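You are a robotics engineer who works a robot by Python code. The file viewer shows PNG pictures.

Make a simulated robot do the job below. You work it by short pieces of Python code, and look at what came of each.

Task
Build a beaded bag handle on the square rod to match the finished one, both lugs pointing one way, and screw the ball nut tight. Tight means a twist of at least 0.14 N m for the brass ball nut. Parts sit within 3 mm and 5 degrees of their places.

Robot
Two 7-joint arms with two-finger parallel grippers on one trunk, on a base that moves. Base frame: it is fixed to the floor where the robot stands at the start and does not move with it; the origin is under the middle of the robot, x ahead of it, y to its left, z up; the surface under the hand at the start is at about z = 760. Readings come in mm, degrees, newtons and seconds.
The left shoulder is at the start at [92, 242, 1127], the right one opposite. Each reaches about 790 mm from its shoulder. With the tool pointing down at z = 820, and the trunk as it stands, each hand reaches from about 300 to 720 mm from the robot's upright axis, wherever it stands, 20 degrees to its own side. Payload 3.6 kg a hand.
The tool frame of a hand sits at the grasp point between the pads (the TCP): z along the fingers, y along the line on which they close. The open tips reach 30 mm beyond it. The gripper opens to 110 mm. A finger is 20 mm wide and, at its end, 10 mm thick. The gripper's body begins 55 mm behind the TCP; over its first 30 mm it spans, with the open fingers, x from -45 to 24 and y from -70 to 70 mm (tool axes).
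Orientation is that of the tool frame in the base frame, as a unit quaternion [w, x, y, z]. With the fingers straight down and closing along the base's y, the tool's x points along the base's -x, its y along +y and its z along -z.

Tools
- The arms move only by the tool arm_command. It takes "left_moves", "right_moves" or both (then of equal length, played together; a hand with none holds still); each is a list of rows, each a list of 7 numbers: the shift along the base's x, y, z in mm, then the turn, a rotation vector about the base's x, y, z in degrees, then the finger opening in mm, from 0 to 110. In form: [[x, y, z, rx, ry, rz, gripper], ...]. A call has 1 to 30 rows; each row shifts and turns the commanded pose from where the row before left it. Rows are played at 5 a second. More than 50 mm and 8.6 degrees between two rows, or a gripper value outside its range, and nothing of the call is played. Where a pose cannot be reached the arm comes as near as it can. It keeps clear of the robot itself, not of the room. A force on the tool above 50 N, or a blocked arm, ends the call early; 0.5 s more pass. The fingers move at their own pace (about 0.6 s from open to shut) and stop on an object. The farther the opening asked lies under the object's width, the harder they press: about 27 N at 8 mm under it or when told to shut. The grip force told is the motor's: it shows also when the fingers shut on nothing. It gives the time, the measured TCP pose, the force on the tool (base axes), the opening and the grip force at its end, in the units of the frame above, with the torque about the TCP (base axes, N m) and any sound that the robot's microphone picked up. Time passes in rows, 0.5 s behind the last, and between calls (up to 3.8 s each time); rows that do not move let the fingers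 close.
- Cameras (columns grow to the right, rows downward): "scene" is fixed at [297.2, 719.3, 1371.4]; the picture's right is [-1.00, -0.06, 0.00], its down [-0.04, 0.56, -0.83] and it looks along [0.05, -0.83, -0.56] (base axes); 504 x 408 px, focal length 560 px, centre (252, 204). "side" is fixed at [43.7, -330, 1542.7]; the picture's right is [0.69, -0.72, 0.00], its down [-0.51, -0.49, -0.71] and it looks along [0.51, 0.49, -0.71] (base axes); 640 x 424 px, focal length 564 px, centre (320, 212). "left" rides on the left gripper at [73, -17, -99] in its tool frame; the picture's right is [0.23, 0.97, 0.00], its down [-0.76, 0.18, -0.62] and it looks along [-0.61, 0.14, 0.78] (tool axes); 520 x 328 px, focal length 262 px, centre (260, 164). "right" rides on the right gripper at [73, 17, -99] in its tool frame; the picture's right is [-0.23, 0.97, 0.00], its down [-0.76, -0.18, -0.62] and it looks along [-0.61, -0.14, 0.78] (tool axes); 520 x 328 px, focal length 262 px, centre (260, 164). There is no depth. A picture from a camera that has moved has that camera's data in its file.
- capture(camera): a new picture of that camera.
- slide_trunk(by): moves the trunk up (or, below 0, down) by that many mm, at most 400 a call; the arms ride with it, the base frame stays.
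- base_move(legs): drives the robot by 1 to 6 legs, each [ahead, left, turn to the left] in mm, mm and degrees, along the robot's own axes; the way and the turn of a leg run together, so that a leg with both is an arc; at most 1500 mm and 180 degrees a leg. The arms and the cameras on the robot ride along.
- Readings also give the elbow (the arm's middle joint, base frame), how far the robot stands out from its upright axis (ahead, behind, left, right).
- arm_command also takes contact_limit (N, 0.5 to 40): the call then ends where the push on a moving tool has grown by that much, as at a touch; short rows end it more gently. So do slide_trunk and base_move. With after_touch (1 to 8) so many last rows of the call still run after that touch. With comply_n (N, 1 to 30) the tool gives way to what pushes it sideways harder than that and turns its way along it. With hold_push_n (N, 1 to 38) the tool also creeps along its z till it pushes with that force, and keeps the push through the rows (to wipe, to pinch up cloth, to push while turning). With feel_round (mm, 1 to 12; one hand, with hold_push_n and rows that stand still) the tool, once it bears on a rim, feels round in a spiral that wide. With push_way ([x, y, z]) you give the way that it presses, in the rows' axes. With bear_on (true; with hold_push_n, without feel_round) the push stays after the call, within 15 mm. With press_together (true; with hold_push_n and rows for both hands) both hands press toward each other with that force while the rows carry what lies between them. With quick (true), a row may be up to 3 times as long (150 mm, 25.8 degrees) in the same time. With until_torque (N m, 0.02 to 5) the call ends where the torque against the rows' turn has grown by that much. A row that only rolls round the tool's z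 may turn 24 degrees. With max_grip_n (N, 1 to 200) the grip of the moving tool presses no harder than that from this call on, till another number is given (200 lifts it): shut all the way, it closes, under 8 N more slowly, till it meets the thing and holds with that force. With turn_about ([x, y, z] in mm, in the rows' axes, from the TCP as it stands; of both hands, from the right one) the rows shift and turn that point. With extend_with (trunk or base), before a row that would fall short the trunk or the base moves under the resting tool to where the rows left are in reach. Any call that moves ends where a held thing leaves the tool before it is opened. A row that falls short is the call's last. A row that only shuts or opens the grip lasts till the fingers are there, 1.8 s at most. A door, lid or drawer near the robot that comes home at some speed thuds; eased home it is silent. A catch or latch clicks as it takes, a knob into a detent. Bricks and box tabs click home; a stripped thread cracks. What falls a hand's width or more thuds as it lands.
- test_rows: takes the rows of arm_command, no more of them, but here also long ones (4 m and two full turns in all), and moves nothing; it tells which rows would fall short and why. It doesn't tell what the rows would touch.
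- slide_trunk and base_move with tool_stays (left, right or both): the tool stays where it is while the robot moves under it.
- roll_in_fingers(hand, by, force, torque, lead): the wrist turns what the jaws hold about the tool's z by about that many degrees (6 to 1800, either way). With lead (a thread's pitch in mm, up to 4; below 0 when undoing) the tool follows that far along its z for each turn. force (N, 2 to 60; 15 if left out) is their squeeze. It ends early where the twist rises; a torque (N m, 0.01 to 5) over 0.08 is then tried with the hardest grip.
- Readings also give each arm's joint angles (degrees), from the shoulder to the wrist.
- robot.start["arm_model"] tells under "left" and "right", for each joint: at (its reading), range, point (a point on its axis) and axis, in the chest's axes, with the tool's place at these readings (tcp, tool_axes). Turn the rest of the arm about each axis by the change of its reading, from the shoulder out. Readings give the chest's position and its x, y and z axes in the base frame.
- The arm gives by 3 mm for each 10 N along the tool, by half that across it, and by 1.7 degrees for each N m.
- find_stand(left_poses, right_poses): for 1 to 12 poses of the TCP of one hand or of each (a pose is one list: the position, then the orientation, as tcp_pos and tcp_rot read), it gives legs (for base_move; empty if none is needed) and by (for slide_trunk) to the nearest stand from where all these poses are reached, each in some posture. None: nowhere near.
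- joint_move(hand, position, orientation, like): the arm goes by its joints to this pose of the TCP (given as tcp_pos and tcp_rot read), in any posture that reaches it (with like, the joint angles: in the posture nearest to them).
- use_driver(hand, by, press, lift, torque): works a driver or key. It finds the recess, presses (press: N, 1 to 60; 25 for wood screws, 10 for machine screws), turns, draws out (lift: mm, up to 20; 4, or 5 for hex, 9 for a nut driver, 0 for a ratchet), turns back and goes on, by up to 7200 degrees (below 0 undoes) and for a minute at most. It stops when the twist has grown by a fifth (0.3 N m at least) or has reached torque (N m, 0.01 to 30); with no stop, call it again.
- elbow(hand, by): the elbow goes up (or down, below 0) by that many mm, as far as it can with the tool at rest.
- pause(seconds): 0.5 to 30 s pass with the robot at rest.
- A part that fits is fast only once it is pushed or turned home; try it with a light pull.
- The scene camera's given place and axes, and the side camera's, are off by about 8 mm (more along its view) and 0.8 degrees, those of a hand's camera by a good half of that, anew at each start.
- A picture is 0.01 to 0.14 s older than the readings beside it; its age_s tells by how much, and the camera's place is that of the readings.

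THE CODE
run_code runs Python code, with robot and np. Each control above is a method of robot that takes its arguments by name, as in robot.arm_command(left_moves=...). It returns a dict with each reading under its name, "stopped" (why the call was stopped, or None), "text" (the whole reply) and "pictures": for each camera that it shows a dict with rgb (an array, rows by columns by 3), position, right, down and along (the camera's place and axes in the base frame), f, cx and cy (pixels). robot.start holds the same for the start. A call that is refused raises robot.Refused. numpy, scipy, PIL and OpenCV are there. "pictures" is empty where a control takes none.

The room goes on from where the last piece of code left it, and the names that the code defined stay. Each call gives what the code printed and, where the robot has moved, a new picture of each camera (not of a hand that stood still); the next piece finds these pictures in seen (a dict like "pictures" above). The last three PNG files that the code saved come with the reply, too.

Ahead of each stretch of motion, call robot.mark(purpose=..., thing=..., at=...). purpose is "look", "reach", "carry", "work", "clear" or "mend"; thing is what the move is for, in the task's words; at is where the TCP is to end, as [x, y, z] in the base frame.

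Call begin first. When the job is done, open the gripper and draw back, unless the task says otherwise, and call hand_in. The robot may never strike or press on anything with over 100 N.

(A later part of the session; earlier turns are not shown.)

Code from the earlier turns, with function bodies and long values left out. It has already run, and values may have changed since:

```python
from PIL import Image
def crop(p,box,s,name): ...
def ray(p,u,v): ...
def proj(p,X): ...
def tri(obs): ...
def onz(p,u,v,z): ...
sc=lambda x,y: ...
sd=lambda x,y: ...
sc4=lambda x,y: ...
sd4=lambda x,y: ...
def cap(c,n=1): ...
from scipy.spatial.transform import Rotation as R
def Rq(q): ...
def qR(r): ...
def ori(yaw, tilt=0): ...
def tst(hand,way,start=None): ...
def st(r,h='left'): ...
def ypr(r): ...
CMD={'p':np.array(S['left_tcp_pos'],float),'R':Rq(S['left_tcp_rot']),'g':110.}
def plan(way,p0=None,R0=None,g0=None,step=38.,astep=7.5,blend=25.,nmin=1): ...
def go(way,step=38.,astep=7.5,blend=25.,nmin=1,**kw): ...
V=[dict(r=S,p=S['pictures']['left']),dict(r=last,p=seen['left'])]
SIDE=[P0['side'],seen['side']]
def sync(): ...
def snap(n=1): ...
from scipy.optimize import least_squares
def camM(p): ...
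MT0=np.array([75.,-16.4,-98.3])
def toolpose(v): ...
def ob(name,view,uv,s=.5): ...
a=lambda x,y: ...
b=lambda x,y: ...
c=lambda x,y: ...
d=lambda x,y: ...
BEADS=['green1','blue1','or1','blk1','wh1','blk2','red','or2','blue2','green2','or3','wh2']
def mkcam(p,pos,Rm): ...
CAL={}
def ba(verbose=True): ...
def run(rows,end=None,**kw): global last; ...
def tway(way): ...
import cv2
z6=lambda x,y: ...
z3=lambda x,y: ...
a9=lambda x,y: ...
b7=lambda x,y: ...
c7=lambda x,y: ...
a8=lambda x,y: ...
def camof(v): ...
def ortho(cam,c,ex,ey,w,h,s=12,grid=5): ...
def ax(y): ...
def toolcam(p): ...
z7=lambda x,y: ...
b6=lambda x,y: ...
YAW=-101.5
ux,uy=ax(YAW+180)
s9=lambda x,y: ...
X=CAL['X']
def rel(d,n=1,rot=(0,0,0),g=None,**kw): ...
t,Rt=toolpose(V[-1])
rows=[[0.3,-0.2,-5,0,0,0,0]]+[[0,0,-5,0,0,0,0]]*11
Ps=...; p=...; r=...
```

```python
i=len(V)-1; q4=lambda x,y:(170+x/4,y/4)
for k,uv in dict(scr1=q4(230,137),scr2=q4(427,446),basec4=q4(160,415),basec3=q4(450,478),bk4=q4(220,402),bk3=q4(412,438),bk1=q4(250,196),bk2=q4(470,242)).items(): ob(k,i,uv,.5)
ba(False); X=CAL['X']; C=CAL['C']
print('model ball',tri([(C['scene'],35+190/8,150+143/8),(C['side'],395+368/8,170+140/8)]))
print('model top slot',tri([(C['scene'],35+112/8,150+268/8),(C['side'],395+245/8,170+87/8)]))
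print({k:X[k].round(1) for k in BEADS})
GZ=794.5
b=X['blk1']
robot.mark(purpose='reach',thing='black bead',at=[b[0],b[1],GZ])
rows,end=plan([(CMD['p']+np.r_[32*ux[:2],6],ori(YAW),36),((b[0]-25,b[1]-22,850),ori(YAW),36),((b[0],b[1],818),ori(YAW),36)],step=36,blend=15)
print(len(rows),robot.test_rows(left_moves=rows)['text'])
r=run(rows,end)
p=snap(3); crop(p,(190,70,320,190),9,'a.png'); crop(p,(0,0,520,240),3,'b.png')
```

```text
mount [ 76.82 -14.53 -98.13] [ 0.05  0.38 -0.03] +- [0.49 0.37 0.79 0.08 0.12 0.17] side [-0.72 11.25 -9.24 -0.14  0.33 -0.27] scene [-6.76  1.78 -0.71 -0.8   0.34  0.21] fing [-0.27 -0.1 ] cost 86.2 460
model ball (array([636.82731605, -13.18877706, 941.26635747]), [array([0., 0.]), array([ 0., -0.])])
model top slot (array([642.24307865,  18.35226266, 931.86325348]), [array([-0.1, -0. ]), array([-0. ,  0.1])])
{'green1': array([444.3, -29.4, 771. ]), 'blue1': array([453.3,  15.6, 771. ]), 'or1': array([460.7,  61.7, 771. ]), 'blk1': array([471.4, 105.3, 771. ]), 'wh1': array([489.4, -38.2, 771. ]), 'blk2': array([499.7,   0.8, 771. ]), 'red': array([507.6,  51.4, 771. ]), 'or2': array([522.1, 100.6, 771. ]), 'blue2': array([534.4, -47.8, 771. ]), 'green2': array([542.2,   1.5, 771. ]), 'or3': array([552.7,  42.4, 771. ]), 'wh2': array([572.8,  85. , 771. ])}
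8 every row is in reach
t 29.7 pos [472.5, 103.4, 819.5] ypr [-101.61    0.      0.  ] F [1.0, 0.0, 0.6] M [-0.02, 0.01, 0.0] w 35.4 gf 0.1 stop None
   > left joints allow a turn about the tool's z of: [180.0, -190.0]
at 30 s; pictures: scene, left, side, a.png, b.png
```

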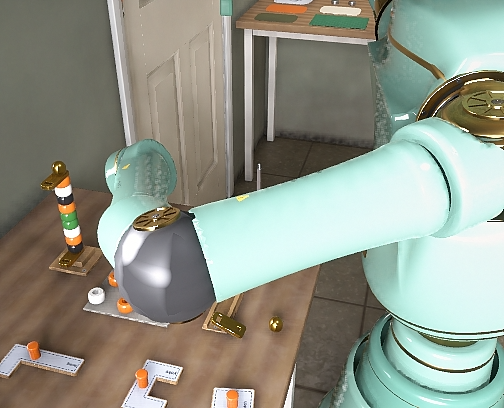

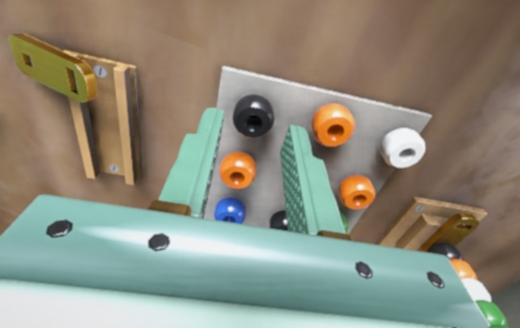

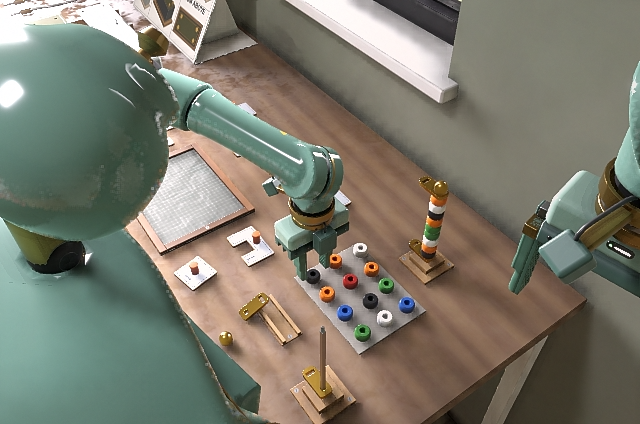

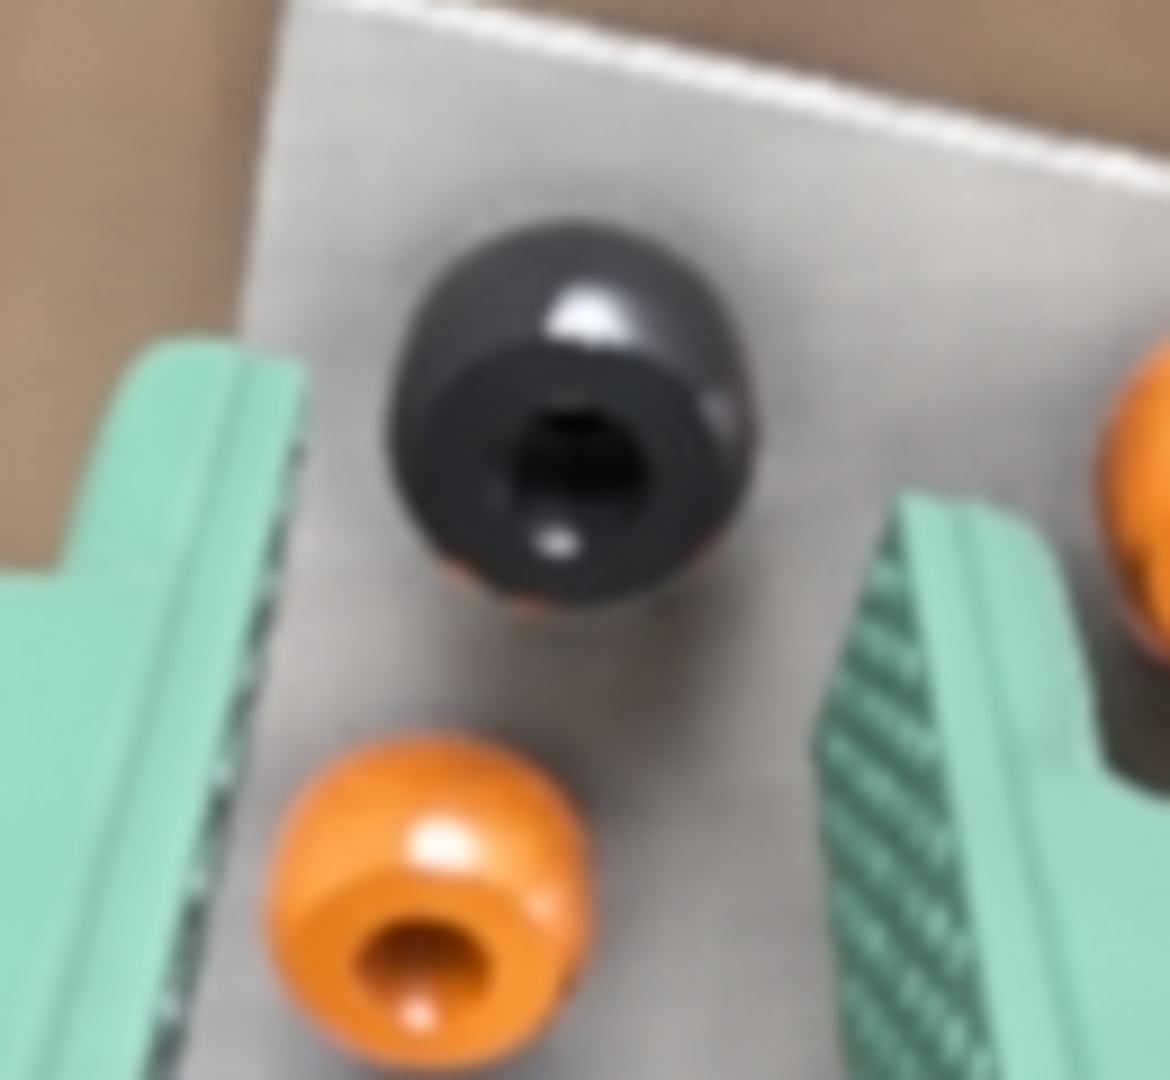

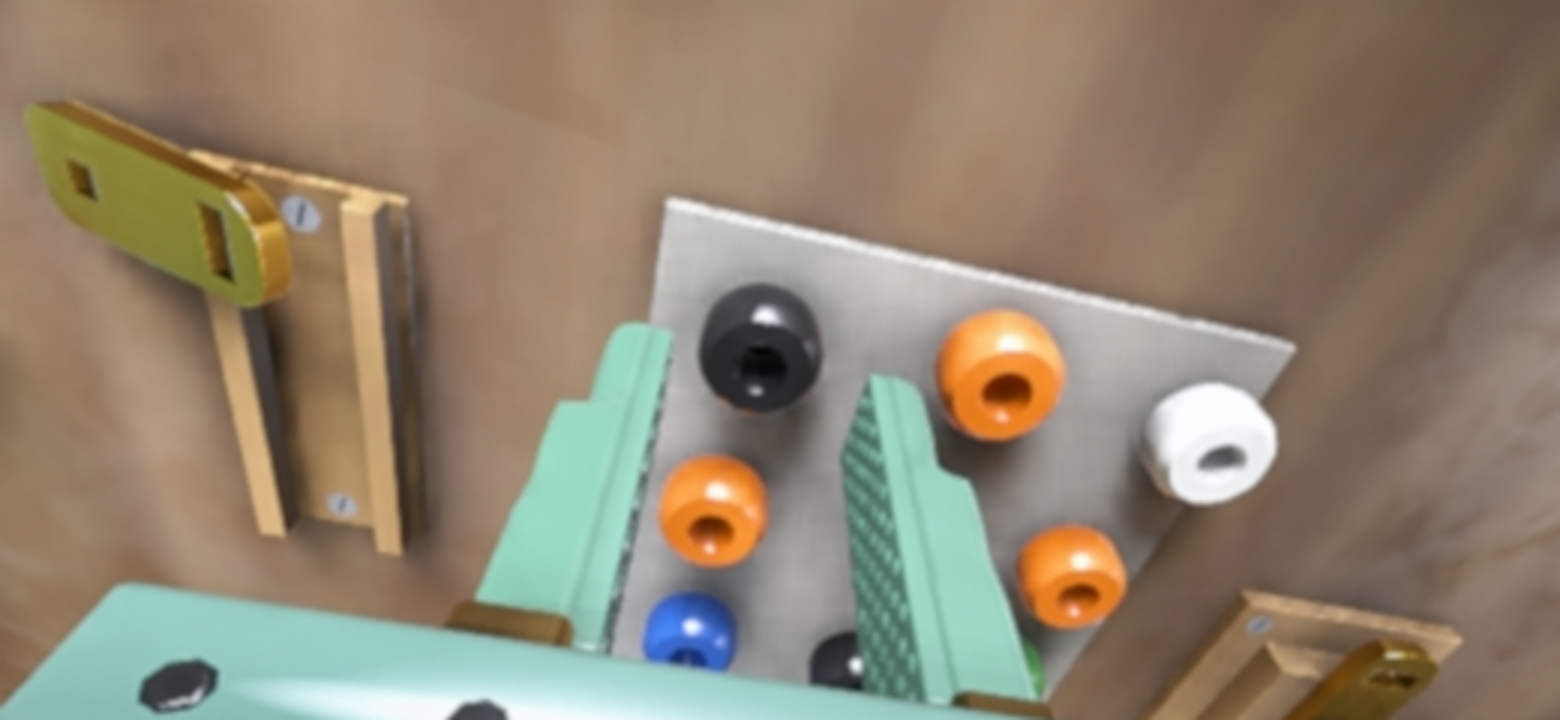

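```python
from scipy.ndimage import map_coordinates,gaussian_filter
from scipy.optimize import minimize
from scipy.spatial import ConvexHull
def sil(cam,c,Rb=13.,H=16.,axis=None,n=72):
    th=np.linspace(0,2*np.pi,90,endpoint=False); hs=np.linspace(-H/2,H/2,13)
    rr=np.sqrt(np.maximum(Rb**2-hs**2,0))
    P=np.stack([rr[:,None]*np.cos(th),rr[:,None]*np.sin(th),hs[:,None]+0*th],-1).reshape(-1,3)
    if axis is not None: P=axis.apply(P)
    uv=proj(cam,P+c); a=np.linspace(0,2*np.pi,n,endpoint=False); N=np.stack([np.cos(a),np.sin(a)],1)
    return uv[np.argmax(uv@N.T,0)],N,np.degrees(a)
def samp(img,uv): return np.stack([map_coordinates(img[...,k],[uv[...,1]-.5,uv[...,0]-.5],order=1,mode='nearest') for k in range(3)],-1)
def edges(img,U,N,rng=3.):
    t=np.arange(-rng,rng+.01,.1); Q=U[:,None]+t[None,:,None]*N[:,None]
    g=np.linalg.norm(samp(img,Q+.6*N[:,None])-samp(img,Q-.6*N[:,None]),axis=-1)
    g=gaussian_filter(g,(0,3)); k=g.argmax(1); return U+t[k][:,None]*N,g.max(1)
def fitbead(cam,c0,Rb=13.,H=16.,keep=None,free=(0,1),fitR=False,rng=4.,axis=None):
    img=cam['rgb'].astype(float); c=np.array(c0,float); free=list(free)
    for it in range(3):
        U,N,a=sil(cam,c,Rb,H,axis); m=np.ones(len(a),bool) if keep is None else keep(a)
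        E,g=edges(img,U,N,rng if it==0 else 2.); m=m&(g>10)
        def f(x):
            cc=c.copy(); cc[free]=x[:len(free)]
            return (((sil(cam,cc,x[-1] if fitR else Rb,H,axis)[0]-E)*N).sum(1))[m]
        s=least_squares(f,np.r_[c[free],[Rb] if fitR else []],loss='cauchy',f_scale=.4,diff_step=None,x_scale=1.)
        c[free]=s.x[:len(free)]
        if fitR: Rb=s.x[-1]
    return c,Rb,float(np.median(np.abs(s.fun))),E[m]
def draw(cam,box,s,items,name=None):
    im=np.array(Image.fromarray(cam['rgb']).crop(box).resize((int((box[2]-box[0])*s),int((box[3]-box[1])*s)),Image.BICUBIC))
    for P,col in items:
        for q in np.atleast_2d(P): cv2.circle(im,(int((q[0]-box[0])*s),int((q[1]-box[1])*s)),1,col,-1)
    if name: Image.fromarray(im).save(name)
    return im
def circ(cam,c,r,n=40):
    th=np.linspace(0,2*np.pi,n,endpoint=False); return proj(cam,np.array(c)+r*np.stack([np.cos(th),np.sin(th),0*th],1))
i=len(V)-1; cam=camof(V[i]); items=[]
for k in ['blk1','or1','or2','wh2','or3']:
    c,Rb,e,E=fitbead(cam,X[k],fitR=True); print(k,X[k].round(1),c.round(2),round(Rb,2),round(e,2))
    items+=[(sil(cam,c,Rb)[0],(255,0,0)),(circ(cam,c+[0,0,8],4.6),(0,255,0))]
    ob(k,i,proj(cam,c),.3)
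draw(cam,(205,85,435,220),6,items,'a.png')
for k,uv in dict(scr3=z3(342,504),lugB_sq=z3(81,180),lugB_slot=z3(214,241),mat2=z3(667,203)).items(): ob(k,i,uv,.5)
ba(False); X=CAL['X']; print({k:X[k].round(1) for k in BEADS+['lugB_sq','lugB_slot','ball','mat2']}, CAL['x'][20:20+6*9].reshape(-1,6).round(2)[-1])
```

```text
blk1 [471.4 105.3 771. ] [472.08 103.95 770.99] 13.02 0.18
or1 [460.7  61.7 771. ] [461.39  60.07 771.  ] 13.23 0.21
or2 [522.1 100.6 771. ] [522.55  99.13 770.98] 13.22 0.31
wh2 [572.8  85.  771. ] [573.45  82.6  771.01] 13.39 0.21
or3 [552.7  42.4 771. ] [553.3   40.11 771.01] 13.2 0.29
mount [ 77.23 -14.14 -98.2 ] [0.12 0.28 0.19] +- [0.42 0.33 0.79 0.07 0.1  0.13] side [-1.65 11.52 -8.43 -0.12  0.37 -0.47] scene [-5.91  1.47 -2.19 -0.85  0.17 -0.  ] fing [-0.2  -0.11] cost 92.3 484
{'green1': array([444. , -30.1, 771.5]), 'blue1': array([453.2,  14.9, 771.5]), 'or1': array([460.9,  60.9, 771.4]), 'blk1': array([471.7, 104.6, 771.4]), 'wh1': array([489. , -39.1, 771.5]), 'blk2': array([499.4,  -0. , 771.4]), 'red': array([507.6,  50.4, 771.5]), 'or2': array([522.1,  99.7, 771.4]), 'blue2': array([534. , -48.8, 771.5]), 'green2': array([5.419e+02, 4.000e-01, 7.715e+02]), 'or3': array([552.5,  40.9, 771.5]), 'wh2': array([572.7,  83.3, 771.5]), 'lugB_sq': array([346.1, 134.7, 768.5]), 'lugB_slot': array([375.2, 128.5, 781.1]), 'ball': array([291.6, 121.9, 766.7]), 'mat2': array([453. , 131.3, 762.8])} [-0.24  0.36 -0.08  0.03  0.04  0.04]
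at 30 s; pictures: a.png
```

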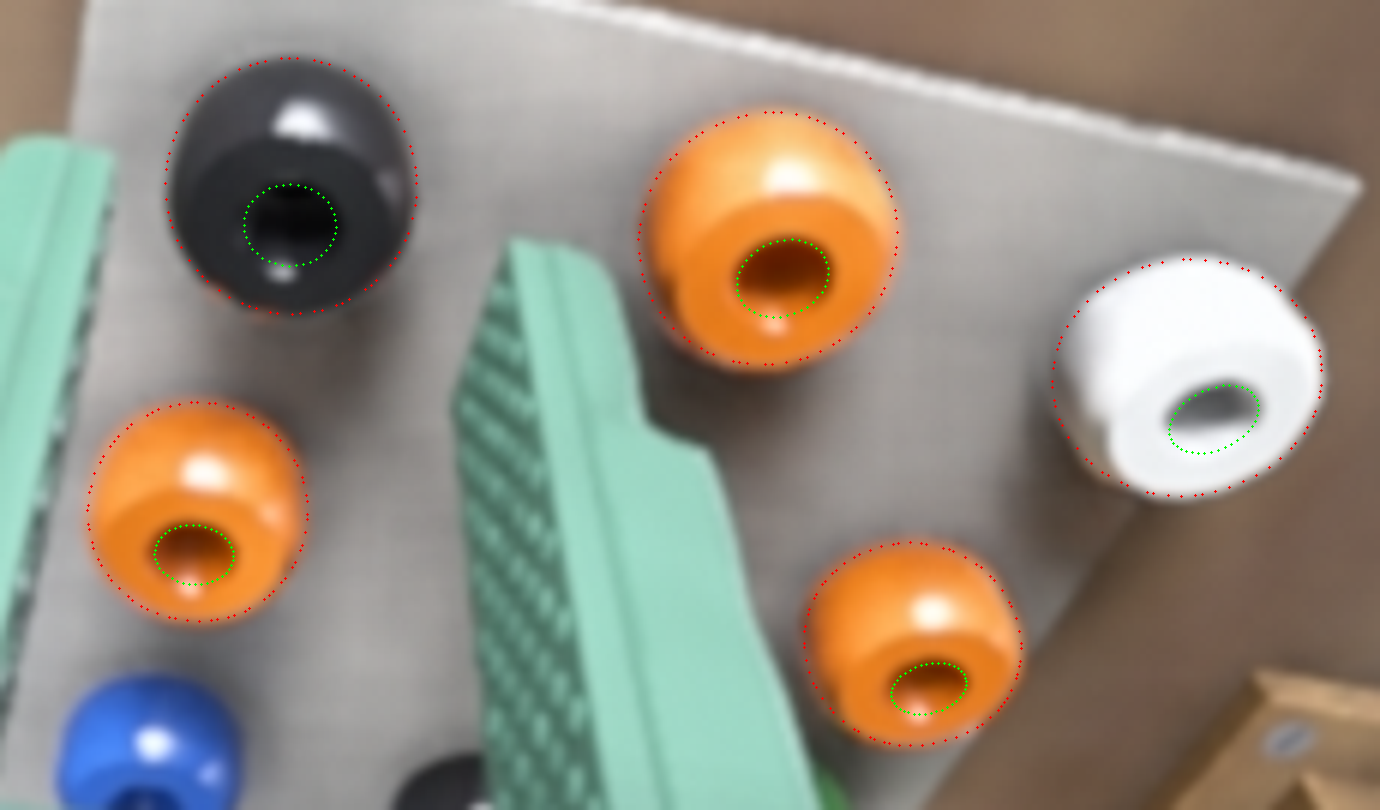

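```python
GZ=795.
print(CMD['p'])
d=np.array([-0.4,0.4,GZ-819.3])
rows=[[*map(float,d*a),0,0,0,36] for a in (.4,.4,.2)]+[[0,0,0,0,0,0,36],[0,0,0,0,0,0,0],[0,0,0,0,0,0,0]]
r=run(rows,(CMD['p']+d,CMD['R'],0))
p=snap(3)
tc=toolcam(p); zt=r['left_tcp_pos'][2]-771.3
keepH=lambda a:((a>235)&(a<320))|((a>60)&(a<125))
c,Rb,e,E=fitbead(tc,[0,0,zt],keep=keepH,free=(0,1)); print(c,e)
draw(tc,(205,90,305,190),10,[(sil(tc,c)[0],(255,0,0)),(circ(tc,c-[0,0,8],4.6),(0,255,0)),(E,(0,0,255))],'a.png')
```

```text
[471.35453738 105.29067693 818.        ]
t 31.4 pos [471.6, 104.8, 792.8] ypr [-101.61    0.      0.  ] F [-0.1, 0.2, 0.5] M [0.06, 0.0, 0.03] w 23.9 gf 26.7 stop None
   > left joints allow a turn about the tool's z of: [170.0, -190.0]
[ 1.58713688 -0.3266652  21.5       ] 0.21843343829799491
at 31 s; pictures: scene, left, side, a.png
```

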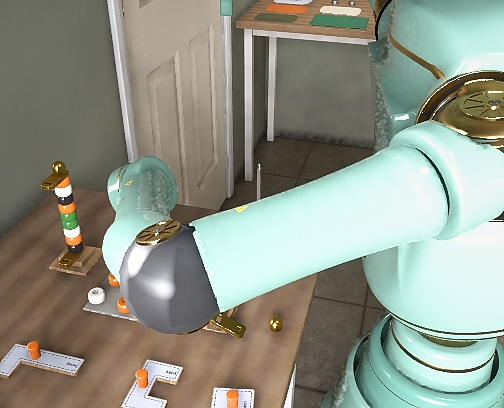

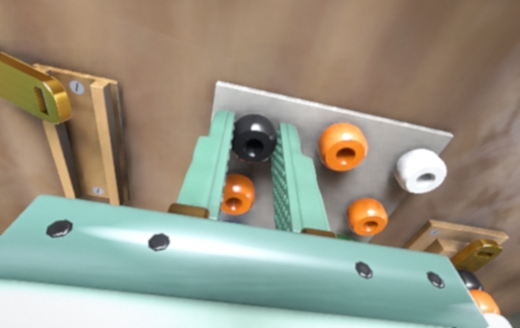

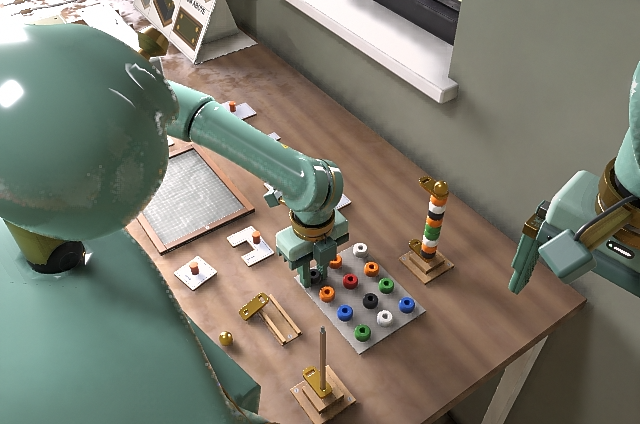

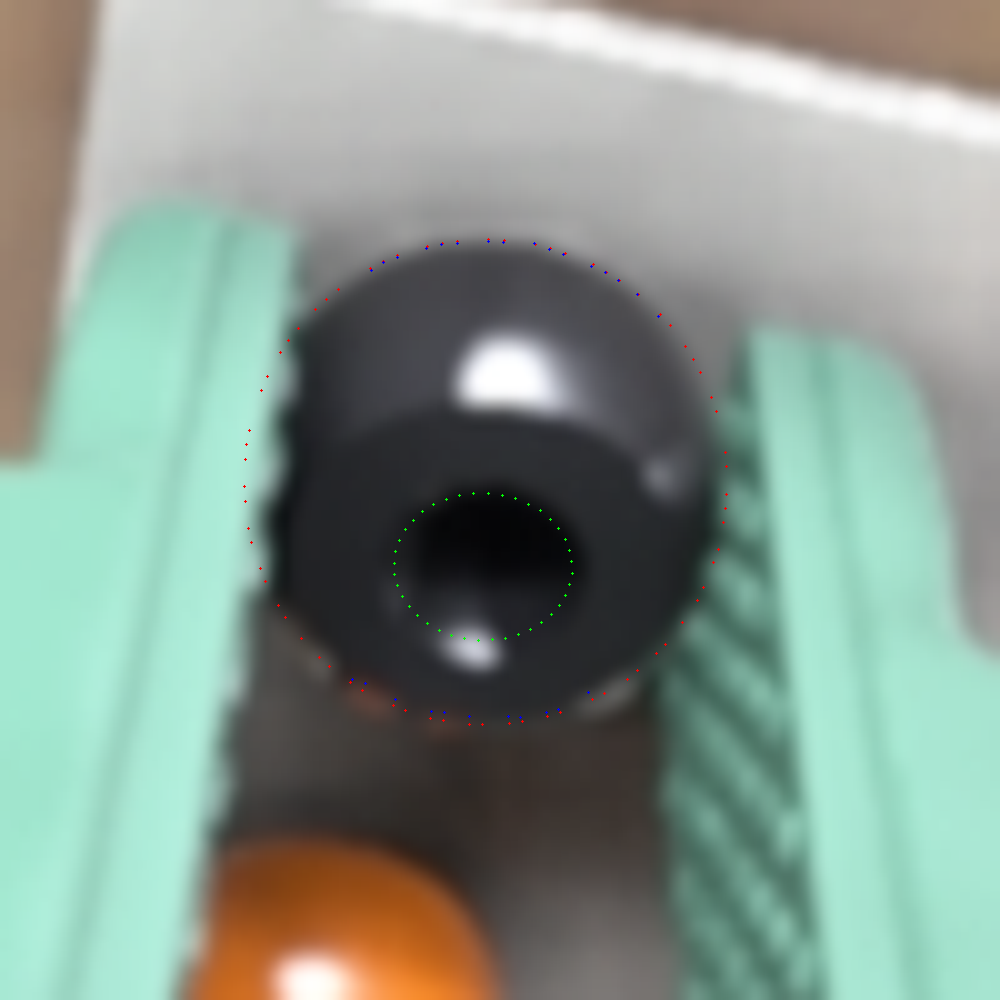

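```python
def hp(rgb):
    g=rgb.astype(float).mean(2); return gaussian_filter(g,.8)-gaussian_filter(g,4)
def s1(img,uv): return map_coordinates(img,[uv[...,1]-.5,uv[...,0]-.5],order=3,mode='nearest')
def locate(v,refcam,P,free=(0,1)):
    """shift to add to view v's tool position so that it agrees with refcam on the 3D points P"""
    cam=camof(v); A=s1(hp(refcam['rgb']),proj(refcam,P)); B=hp(cam['rgb']); free=list(free)
    def f(x):
        d=np.zeros(3); d[free]=x[:-1]; return s1(B,proj(cam,P-d))*x[-1]-A
    s=least_squares(f,np.r_[np.zeros(len(free)),1.],loss='soft_l1',f_scale=3,diff_step=None)
    d=np.zeros(3); d[free]=s.x[:-1]; return d,np.corrcoef(A,s.fun+A)[0,1]
ex,ey=ax(-11.5); cc=(X['bk1']+X['bk2']+X['bk3']+X['bk4'])/4
gu,gv=np.meshgrid(np.arange(-38,-23.5,.7),np.arange(-30,38,.7)); 
PS=np.r_[cc[:2],X['scr1'][2]]+gu.reshape(-1,1)*ex+gv.reshape(-1,1)*ey
gu,gv=np.meshgrid(np.arange(22,38,.7),np.arange(29,38,.7))
PS=np.r_[PS,np.r_[cc[:2],X['scr1'][2]]+gu.reshape(-1,1)*ex+gv.reshape(-1,1)*ey]
REF=CAL['C'][7]; TIP=X['tip'].copy(); print('tip',TIP)
for i in (7,8,9):
    d,q=locate(V[i],REF,PS); t,Rt=toolpose(V[i]); h=onz(toolcam(V[i]['p']),*z7(582,608),26.2)
    print(i,d.round(2),round(q,3),'hole',(t+d+Rt.apply(h)).round(2),h.round(2))
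def carry(off,z=977.):
    tgt=np.r_[TIP[:2]-ori(YAW).apply([off[0],off[1],0])[:2],z]; p0=CMD['p']
    dirn=(p0[:2]-tgt[:2]); dirn/=np.linalg.norm(dirn)
    way=[(p0+np.r_[-dirn*3,38],ori(YAW),0),(np.r_[tgt[:2]+dirn*55,z+8],ori(YAW),0),(np.r_[tgt[:2]+dirn*6,z+5],ori(YAW),0),(tgt,ori(YAW),0)]
    rows,end=plan(way,step=36,blend=15); t=robot.test_rows(left_moves=rows)['text']; print(len(rows),t)
    assert t.startswith('every')
    return run(rows,end)
robot.mark(purpose='carry',thing='black bead',at=[328,-53,890])
r=carry([0.9,-.3])
p=snap(3); tc=toolcam(p)
c,Rb,e,E=fitbead(tc,[0,0,22.5],keep=keepH,free=(0,1)); print(c,e)
draw(tc,(205,0,305,190),6,[(sil(tc,c)[0],(255,0,0)),(circ(tc,c-[0,0,8],4.6),(0,255,0)),(E,(0,0,255))],'a.png')
d,q=locate(V[-1],REF,PS); t,Rt=toolpose(V[-1]); hw=t+d+Rt.apply(c); print(d,q,'bead',hw,'err',hw-TIP)
Ps=cap('side',3); cs=dict(CAL['C']['side']); cs['rgb']=Ps['rgb']
draw(cs,(300,295,345,345),18,[(circ(cs,hw+[0,0,8],4.6),(0,255,0)),(sil(cs,hw)[0],(255,0,0)),(proj(cs,TIP+np.outer(np.arange(-60,1,3),[0,0,1])),(255,255,0))],'b.png');
```

```text
tip [327.77766893 -52.60374407 938.81686244]
7 [0.29 0.51 0.  ] 1.0 hole [332.61 -21.45 955.1 ] [-0.44 -0.27 26.2 ]
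8 [-0.75  0.76  0.  ] 0.972 hole [328.03 -51.76 946.7 ] [-0.44 -0.27 26.2 ]
9 [-0.35  0.61  0.  ] 0.969 hole [327.34 -51.9  924.8 ] [-0.44 -0.27 26.2 ]
10 every row is in reach
t 33.8 pos [328.1, -54.7, 977.2] ypr [-1.0161e+02  1.6000e-01 -2.0000e-02] F [-0.5, -0.5, -1.1] M [0.03, 0.02, 0.0] w 23.9 gf 26.5 stop None
   > left joints allow a turn about the tool's z of: [250.0, -180.0]
[ 0.65210088 -0.25228268 22.5       ] 0.27679797042716114
[-0.40840665  1.93156846  0.        ] 0.9729995988919664 bead [327.56912921 -52.02429485 954.70177462] err [-0.20853972  0.57944922 15.88491218]
at 34 s; pictures: scene, left, side, a.png, b.png
```

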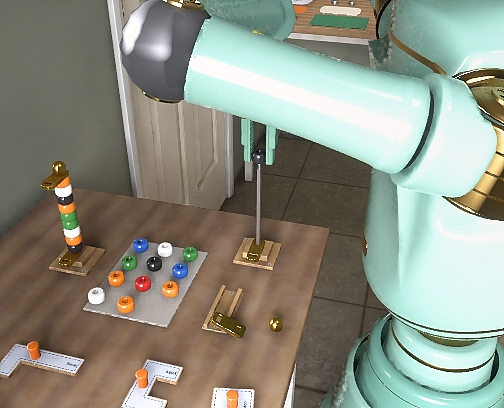

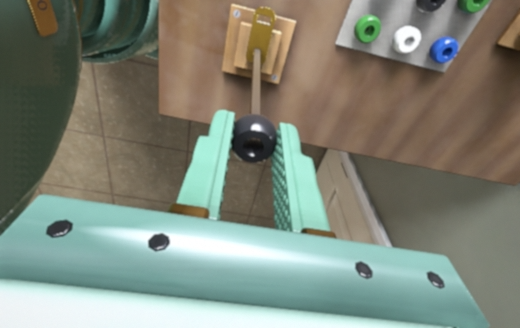

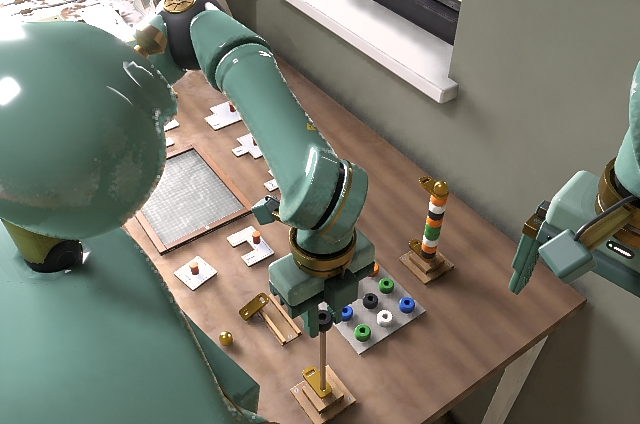

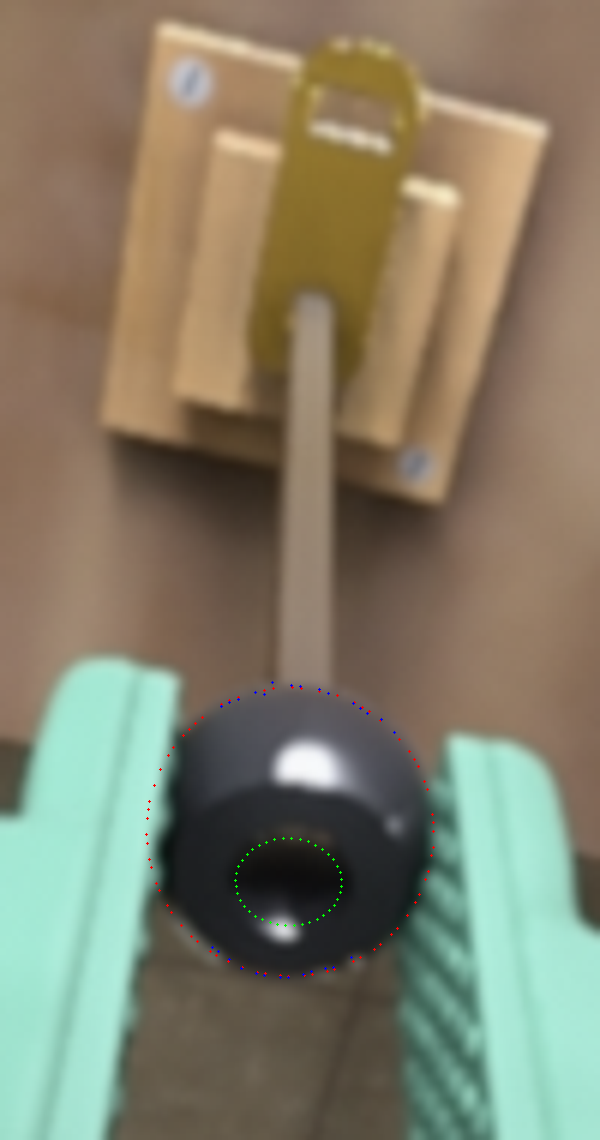

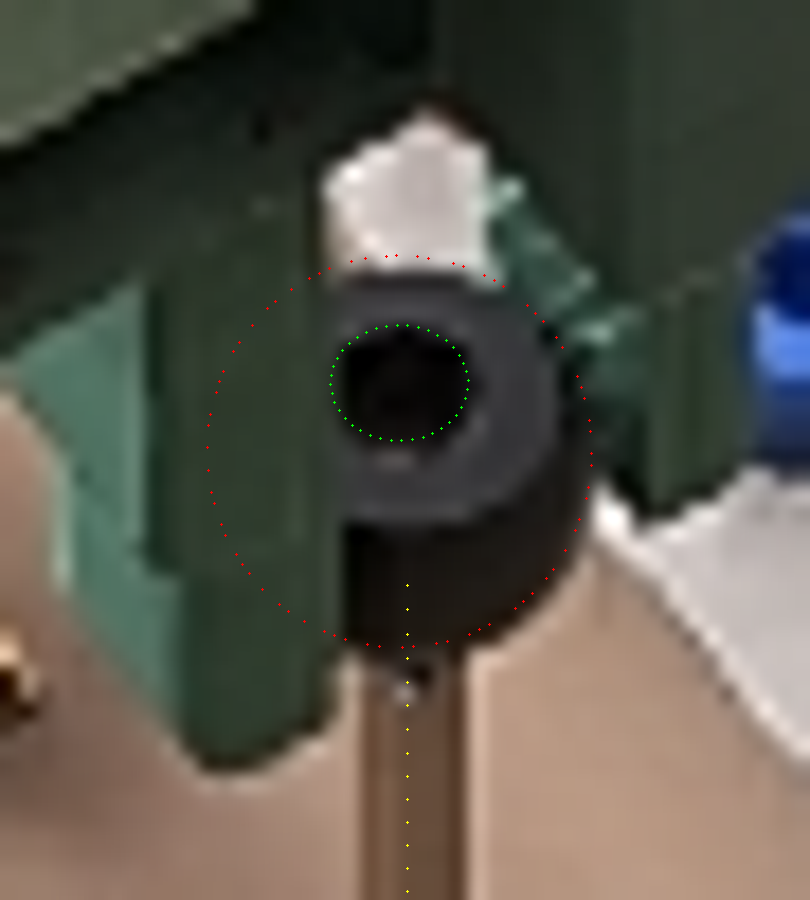

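```python
for i in (10,11):
    d,q=locate(V[i],REF,PS); t,Rt=toolpose(V[i]); print(i,d.round(2),round(q,3),(t+d).round(2))
def thread(corr,zend=890.,zslow=956.,lim=3.):
    z=CMD['p'][2]; rows=[[float(corr[0]),float(corr[1]),-3.,0,0,0,0]]; z-=3
    while z>max(zslow,zend)+.01:
        s=min(2.5,z-zend); rows.append([0,0,-s,0,0,0,0]); z-=s
    if z>zend+.01:
        n=int(np.ceil((z-zend)/5)); rows+=[[0,0,-(z-zend)/n,0,0,0,0]]*n
    return run(rows,(np.r_[CMD['p'][:2]+corr[:2],zend],CMD['R'],0),contact_limit=lim)
def release(thing,g=36):
    robot.mark(purpose='clear',thing=thing,at=[float(q) for q in CMD['p']+np.r_[32*ux[:2],6]])
    return run([[0,0,0,0,0,0,g],[0,0,0,0,0,0,g]],(CMD['p'],CMD['R'],g))
r=thread([0.4,-0.6])
p=snap(1); crop(p,(170,0,350,230),4,'a.png')
if not r['stopped'] and abs(r['left_tcp_pos'][2]-890)<3:
    r=release('black bead')
    p=snap(2); crop(p,(170,0,350,230),4,'b.png')
    Ps=cap('side',2); crop(Ps,(270,310,380,424),8,'c.png')
```

```text
10 [-0.79  0.1   0.  ] 0.932 [328.11 -51.   891.4 ]
11 [-0.83  0.05  0.  ] 0.92 [328.47 -51.15 891.  ]
t 38.6 pos [330.1, -54.9, 890.4] ypr [-101.61    0.      0.  ] F [0.1, 0.1, 0.5] M [-0.02, 0.0, 0.0] w 23.9 gf 26.9 stop None
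   > left joints allow a turn about the tool's z of: [240.0, -180.0]
t 39.4 pos [329.0, -55.4, 891.7] ypr [-101.61    0.      0.  ] F [0.2, -0.2, -0.5] M [0.01, 0.0, 0.01] w 36.0 gf 0.0 stop None
   > left joints allow a turn about the tool's z of: [240.0, -180.0]
at 39 s; pictures: scene, left, side, a.png, b.png, c.png
```

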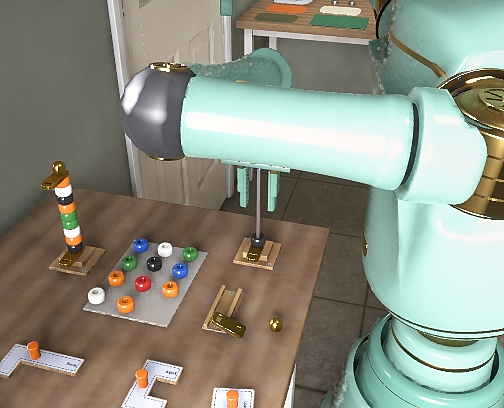

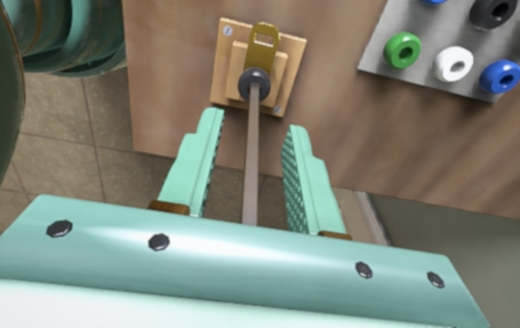

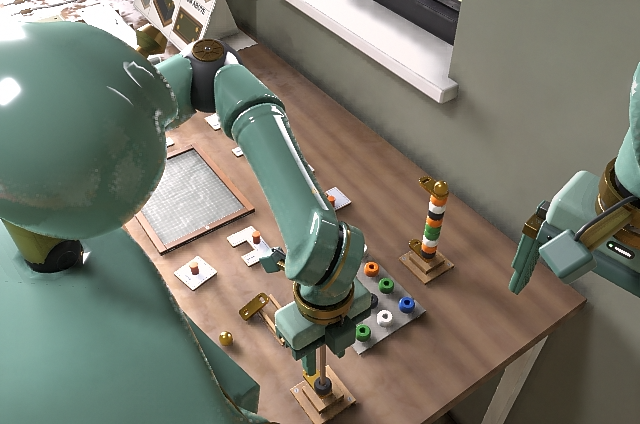

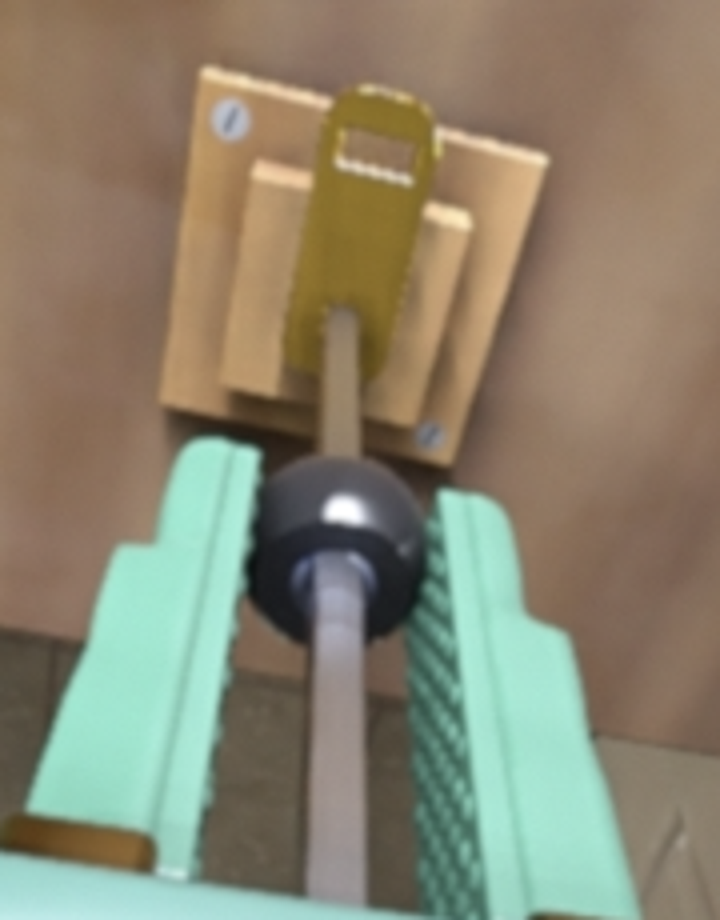

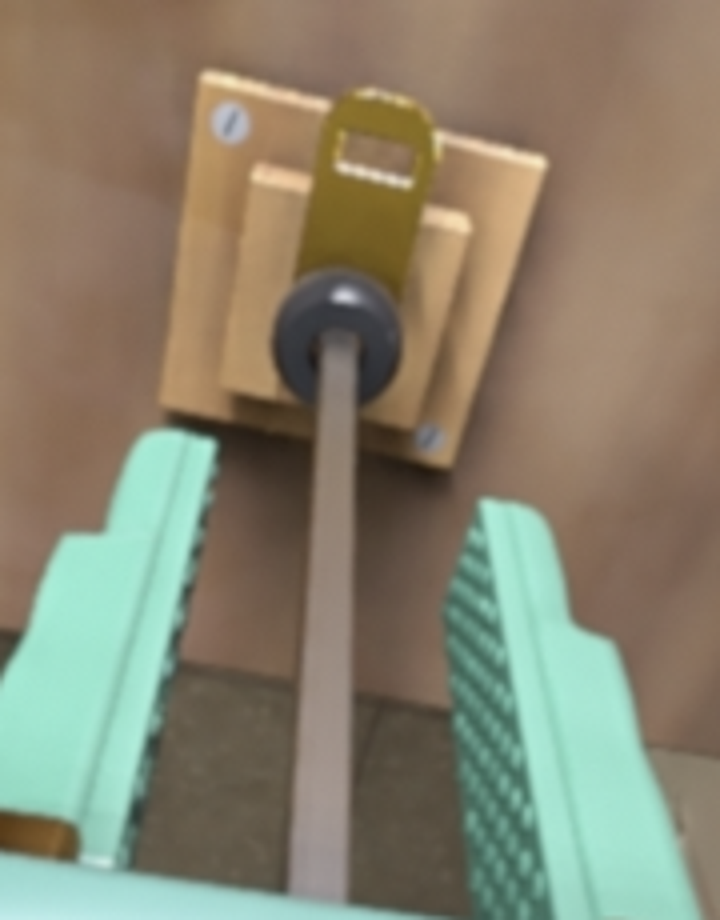

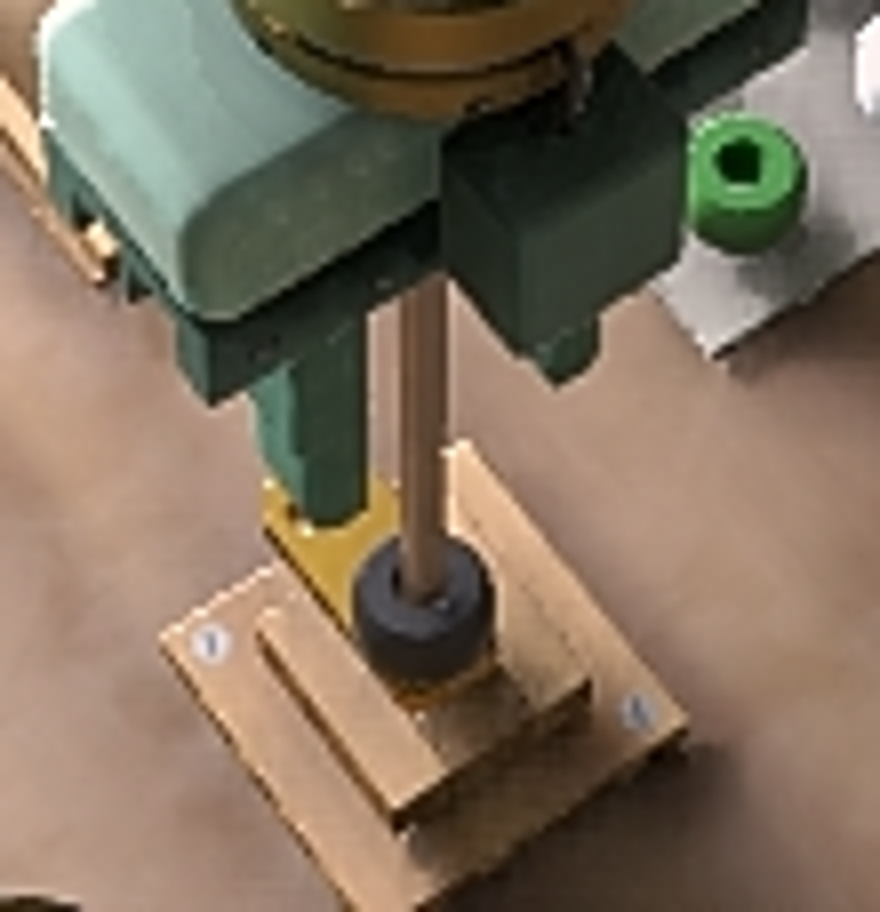

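```python
GZ=794.2; BOFF=np.array([-0.5,0.8])
def pick(k,thing,g=36,dxy=(0,0),exit_=None):
    b=X[k][:2]+BOFF+np.array(dxy); p0=CMD['p']
    robot.mark(purpose='reach',thing=thing,at=[float(b[0]),float(b[1]),GZ])
    e=p0+np.r_[32*ux[:2],6] if exit_ is None else exit_
    dirn=e[:2]-b; dirn/=np.linalg.norm(dirn)
    way=[(e,ori(YAW),CMD['g']),(np.r_[b+dirn*18,848],ori(YAW),g),(np.r_[b,828],ori(YAW),g)]
    rows,end=plan(way,step=36,blend=12)
    h=828-GZ
    rows+=[[0,0,-h*a,0,0,0,g] for a in (.45,.35,.2)]+[[0,0,0,0,0,0,g],[0,0,0,0,0,0,0],[0,0,0,0,0,0,0]]
    t=robot.test_rows(left_moves=rows)['text']; print(len(rows),t); assert t.startswith('every')
    r=run(rows,(np.r_[b,GZ],ori(YAW),0))
    p=snap(2); tc=toolcam(p)
    c,Rb,e,E=fitbead(tc,[0,0,GZ-770.7],keep=keepH,free=(0,1)); print('in hand',c.round(2),round(e,2))
    im=draw(tc,(195,80,315,200),6,[(sil(tc,c)[0],(255,0,0)),(circ(tc,c-[0,0,8],4.6),(0,255,0))],'a.png')
    assert not r['stopped'] and 22.5<r['left_grip_width']<26.5
    return c
def rodu(cs,v0,v1):
    """offset in px of the rod's middle in the side picture against the model"""
    img=cs['rgb'].astype(float); o=[]
    for v in np.arange(v0,v1,1.):
        U=np.array([[322.8-3,v],[322.8+3,v]]); E,g=edges(img,U,np.array([[-1.,0],[1,0]]),1.5); o.append(E[:,0].mean())
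    return np.median(o)
def check(c0):
    p=snap(3); tc=toolcam(p)
    c,Rb,e,E=fitbead(tc,c0,keep=keepH,free=(0,1))
    d,q=locate(V[-1],REF,PS); t,Rt=toolpose(V[-1]); hw=t+d+Rt.apply(c); o=t+d+Rt.apply(CAL['mt'])
    cs=dict(CAL['C']['side']); cs['rgb']=cap('side',3)['rgb']; img=cs['rgb'].astype(float)
    dirn=(hw-o)/(hw-o)[2]; h=hw.copy()
    for it in range(3):
        U,N,a=sil(cs,h); m=((a>15)&(a<70))|((a>252)&(a<298)); Es,g=edges(img,U,N,1.5)
        s=least_squares(lambda x:((sil(cs,h+x[0]*dirn)[0]-Es)*N).sum(1)[m],[0.],loss='cauchy',f_scale=.3); h=h+s.x[0]*dirn
    print('in hand',c.round(2),round(e,2),'loc',d.round(2),round(q,3),'hand-CMD',(t+d-CMD['p']).round(2),'err hand cam',(hw-TIP).round(2),'with side',(h-TIP).round(2),'rod u',rodu(cs,338,346).round(2),'bead u',proj(cs,h).round(2))
    A=draw(tc,(205,60,305,190),6,[(sil(tc,c)[0],(255,0,0)),(circ(tc,c-[0,0,8],4.6),(0,255,0))])
    B=draw(cs,(300,297,345,349),15,[(circ(cs,h+[0,0,8],4.6),(0,255,0)),(sil(cs,h)[0],(255,0,0)),(proj(cs,TIP+np.outer(np.arange(-60,1,3),[0,0,1])),(255,255,0))])
    Image.fromarray(np.hstack([A,B])).save('b.png')
    return hw-TIP,h-TIP
c=pick('or1','orange bead')
robot.mark(purpose='carry',thing='orange bead',at=[328,-53,890])
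r=carry([c[0]+.3,c[1]])
e1,e2=check(c)
cs=dict(CAL['C']['side']); cs['rgb']=SIDE[2]['rgb']; print('rod u at start',rodu(cs,338,346))
```

```text
13 every row is in reach
t 43.3 pos [460.0, 62.0, 794.9] ypr [-101.61    0.14   -0.18] F [-0.2, 0.3, 1.6] M [0.03, -0.01, 0.01] w 24.0 gf 27.1 stop None
   > left joints allow a turn about the tool's z of: [180.0, -170.0]
in hand [ 0.67  0.15 23.5 ] 1.51
10 every row is in reach
t 45.8 pos [327.2, -54.4, 976.8] ypr [-1.0145e+02  9.0000e-02  7.0000e-02] F [-0.6, -0.8, -0.9] M [-0.01, -0.03, -0.05] w 24.0 gf 27.0 stop None
   > left joints allow a turn about the tool's z of: [250.0, -180.0]
in hand [ 0.92 -1.34 23.5 ] 1.05 loc [-0.22  0.85  0.  ] 0.962 hand-CMD [-0.46 -0.02 -0.2 ] err hand cam [-1.89  0.27 14.48] with side [-1.91 -0.32 13.55] rod u 323.0 bead u [321.78 322.43]
rod u at start 322.95000000000005
at 46 s; pictures: scene, left, side, a.png, b.png
```

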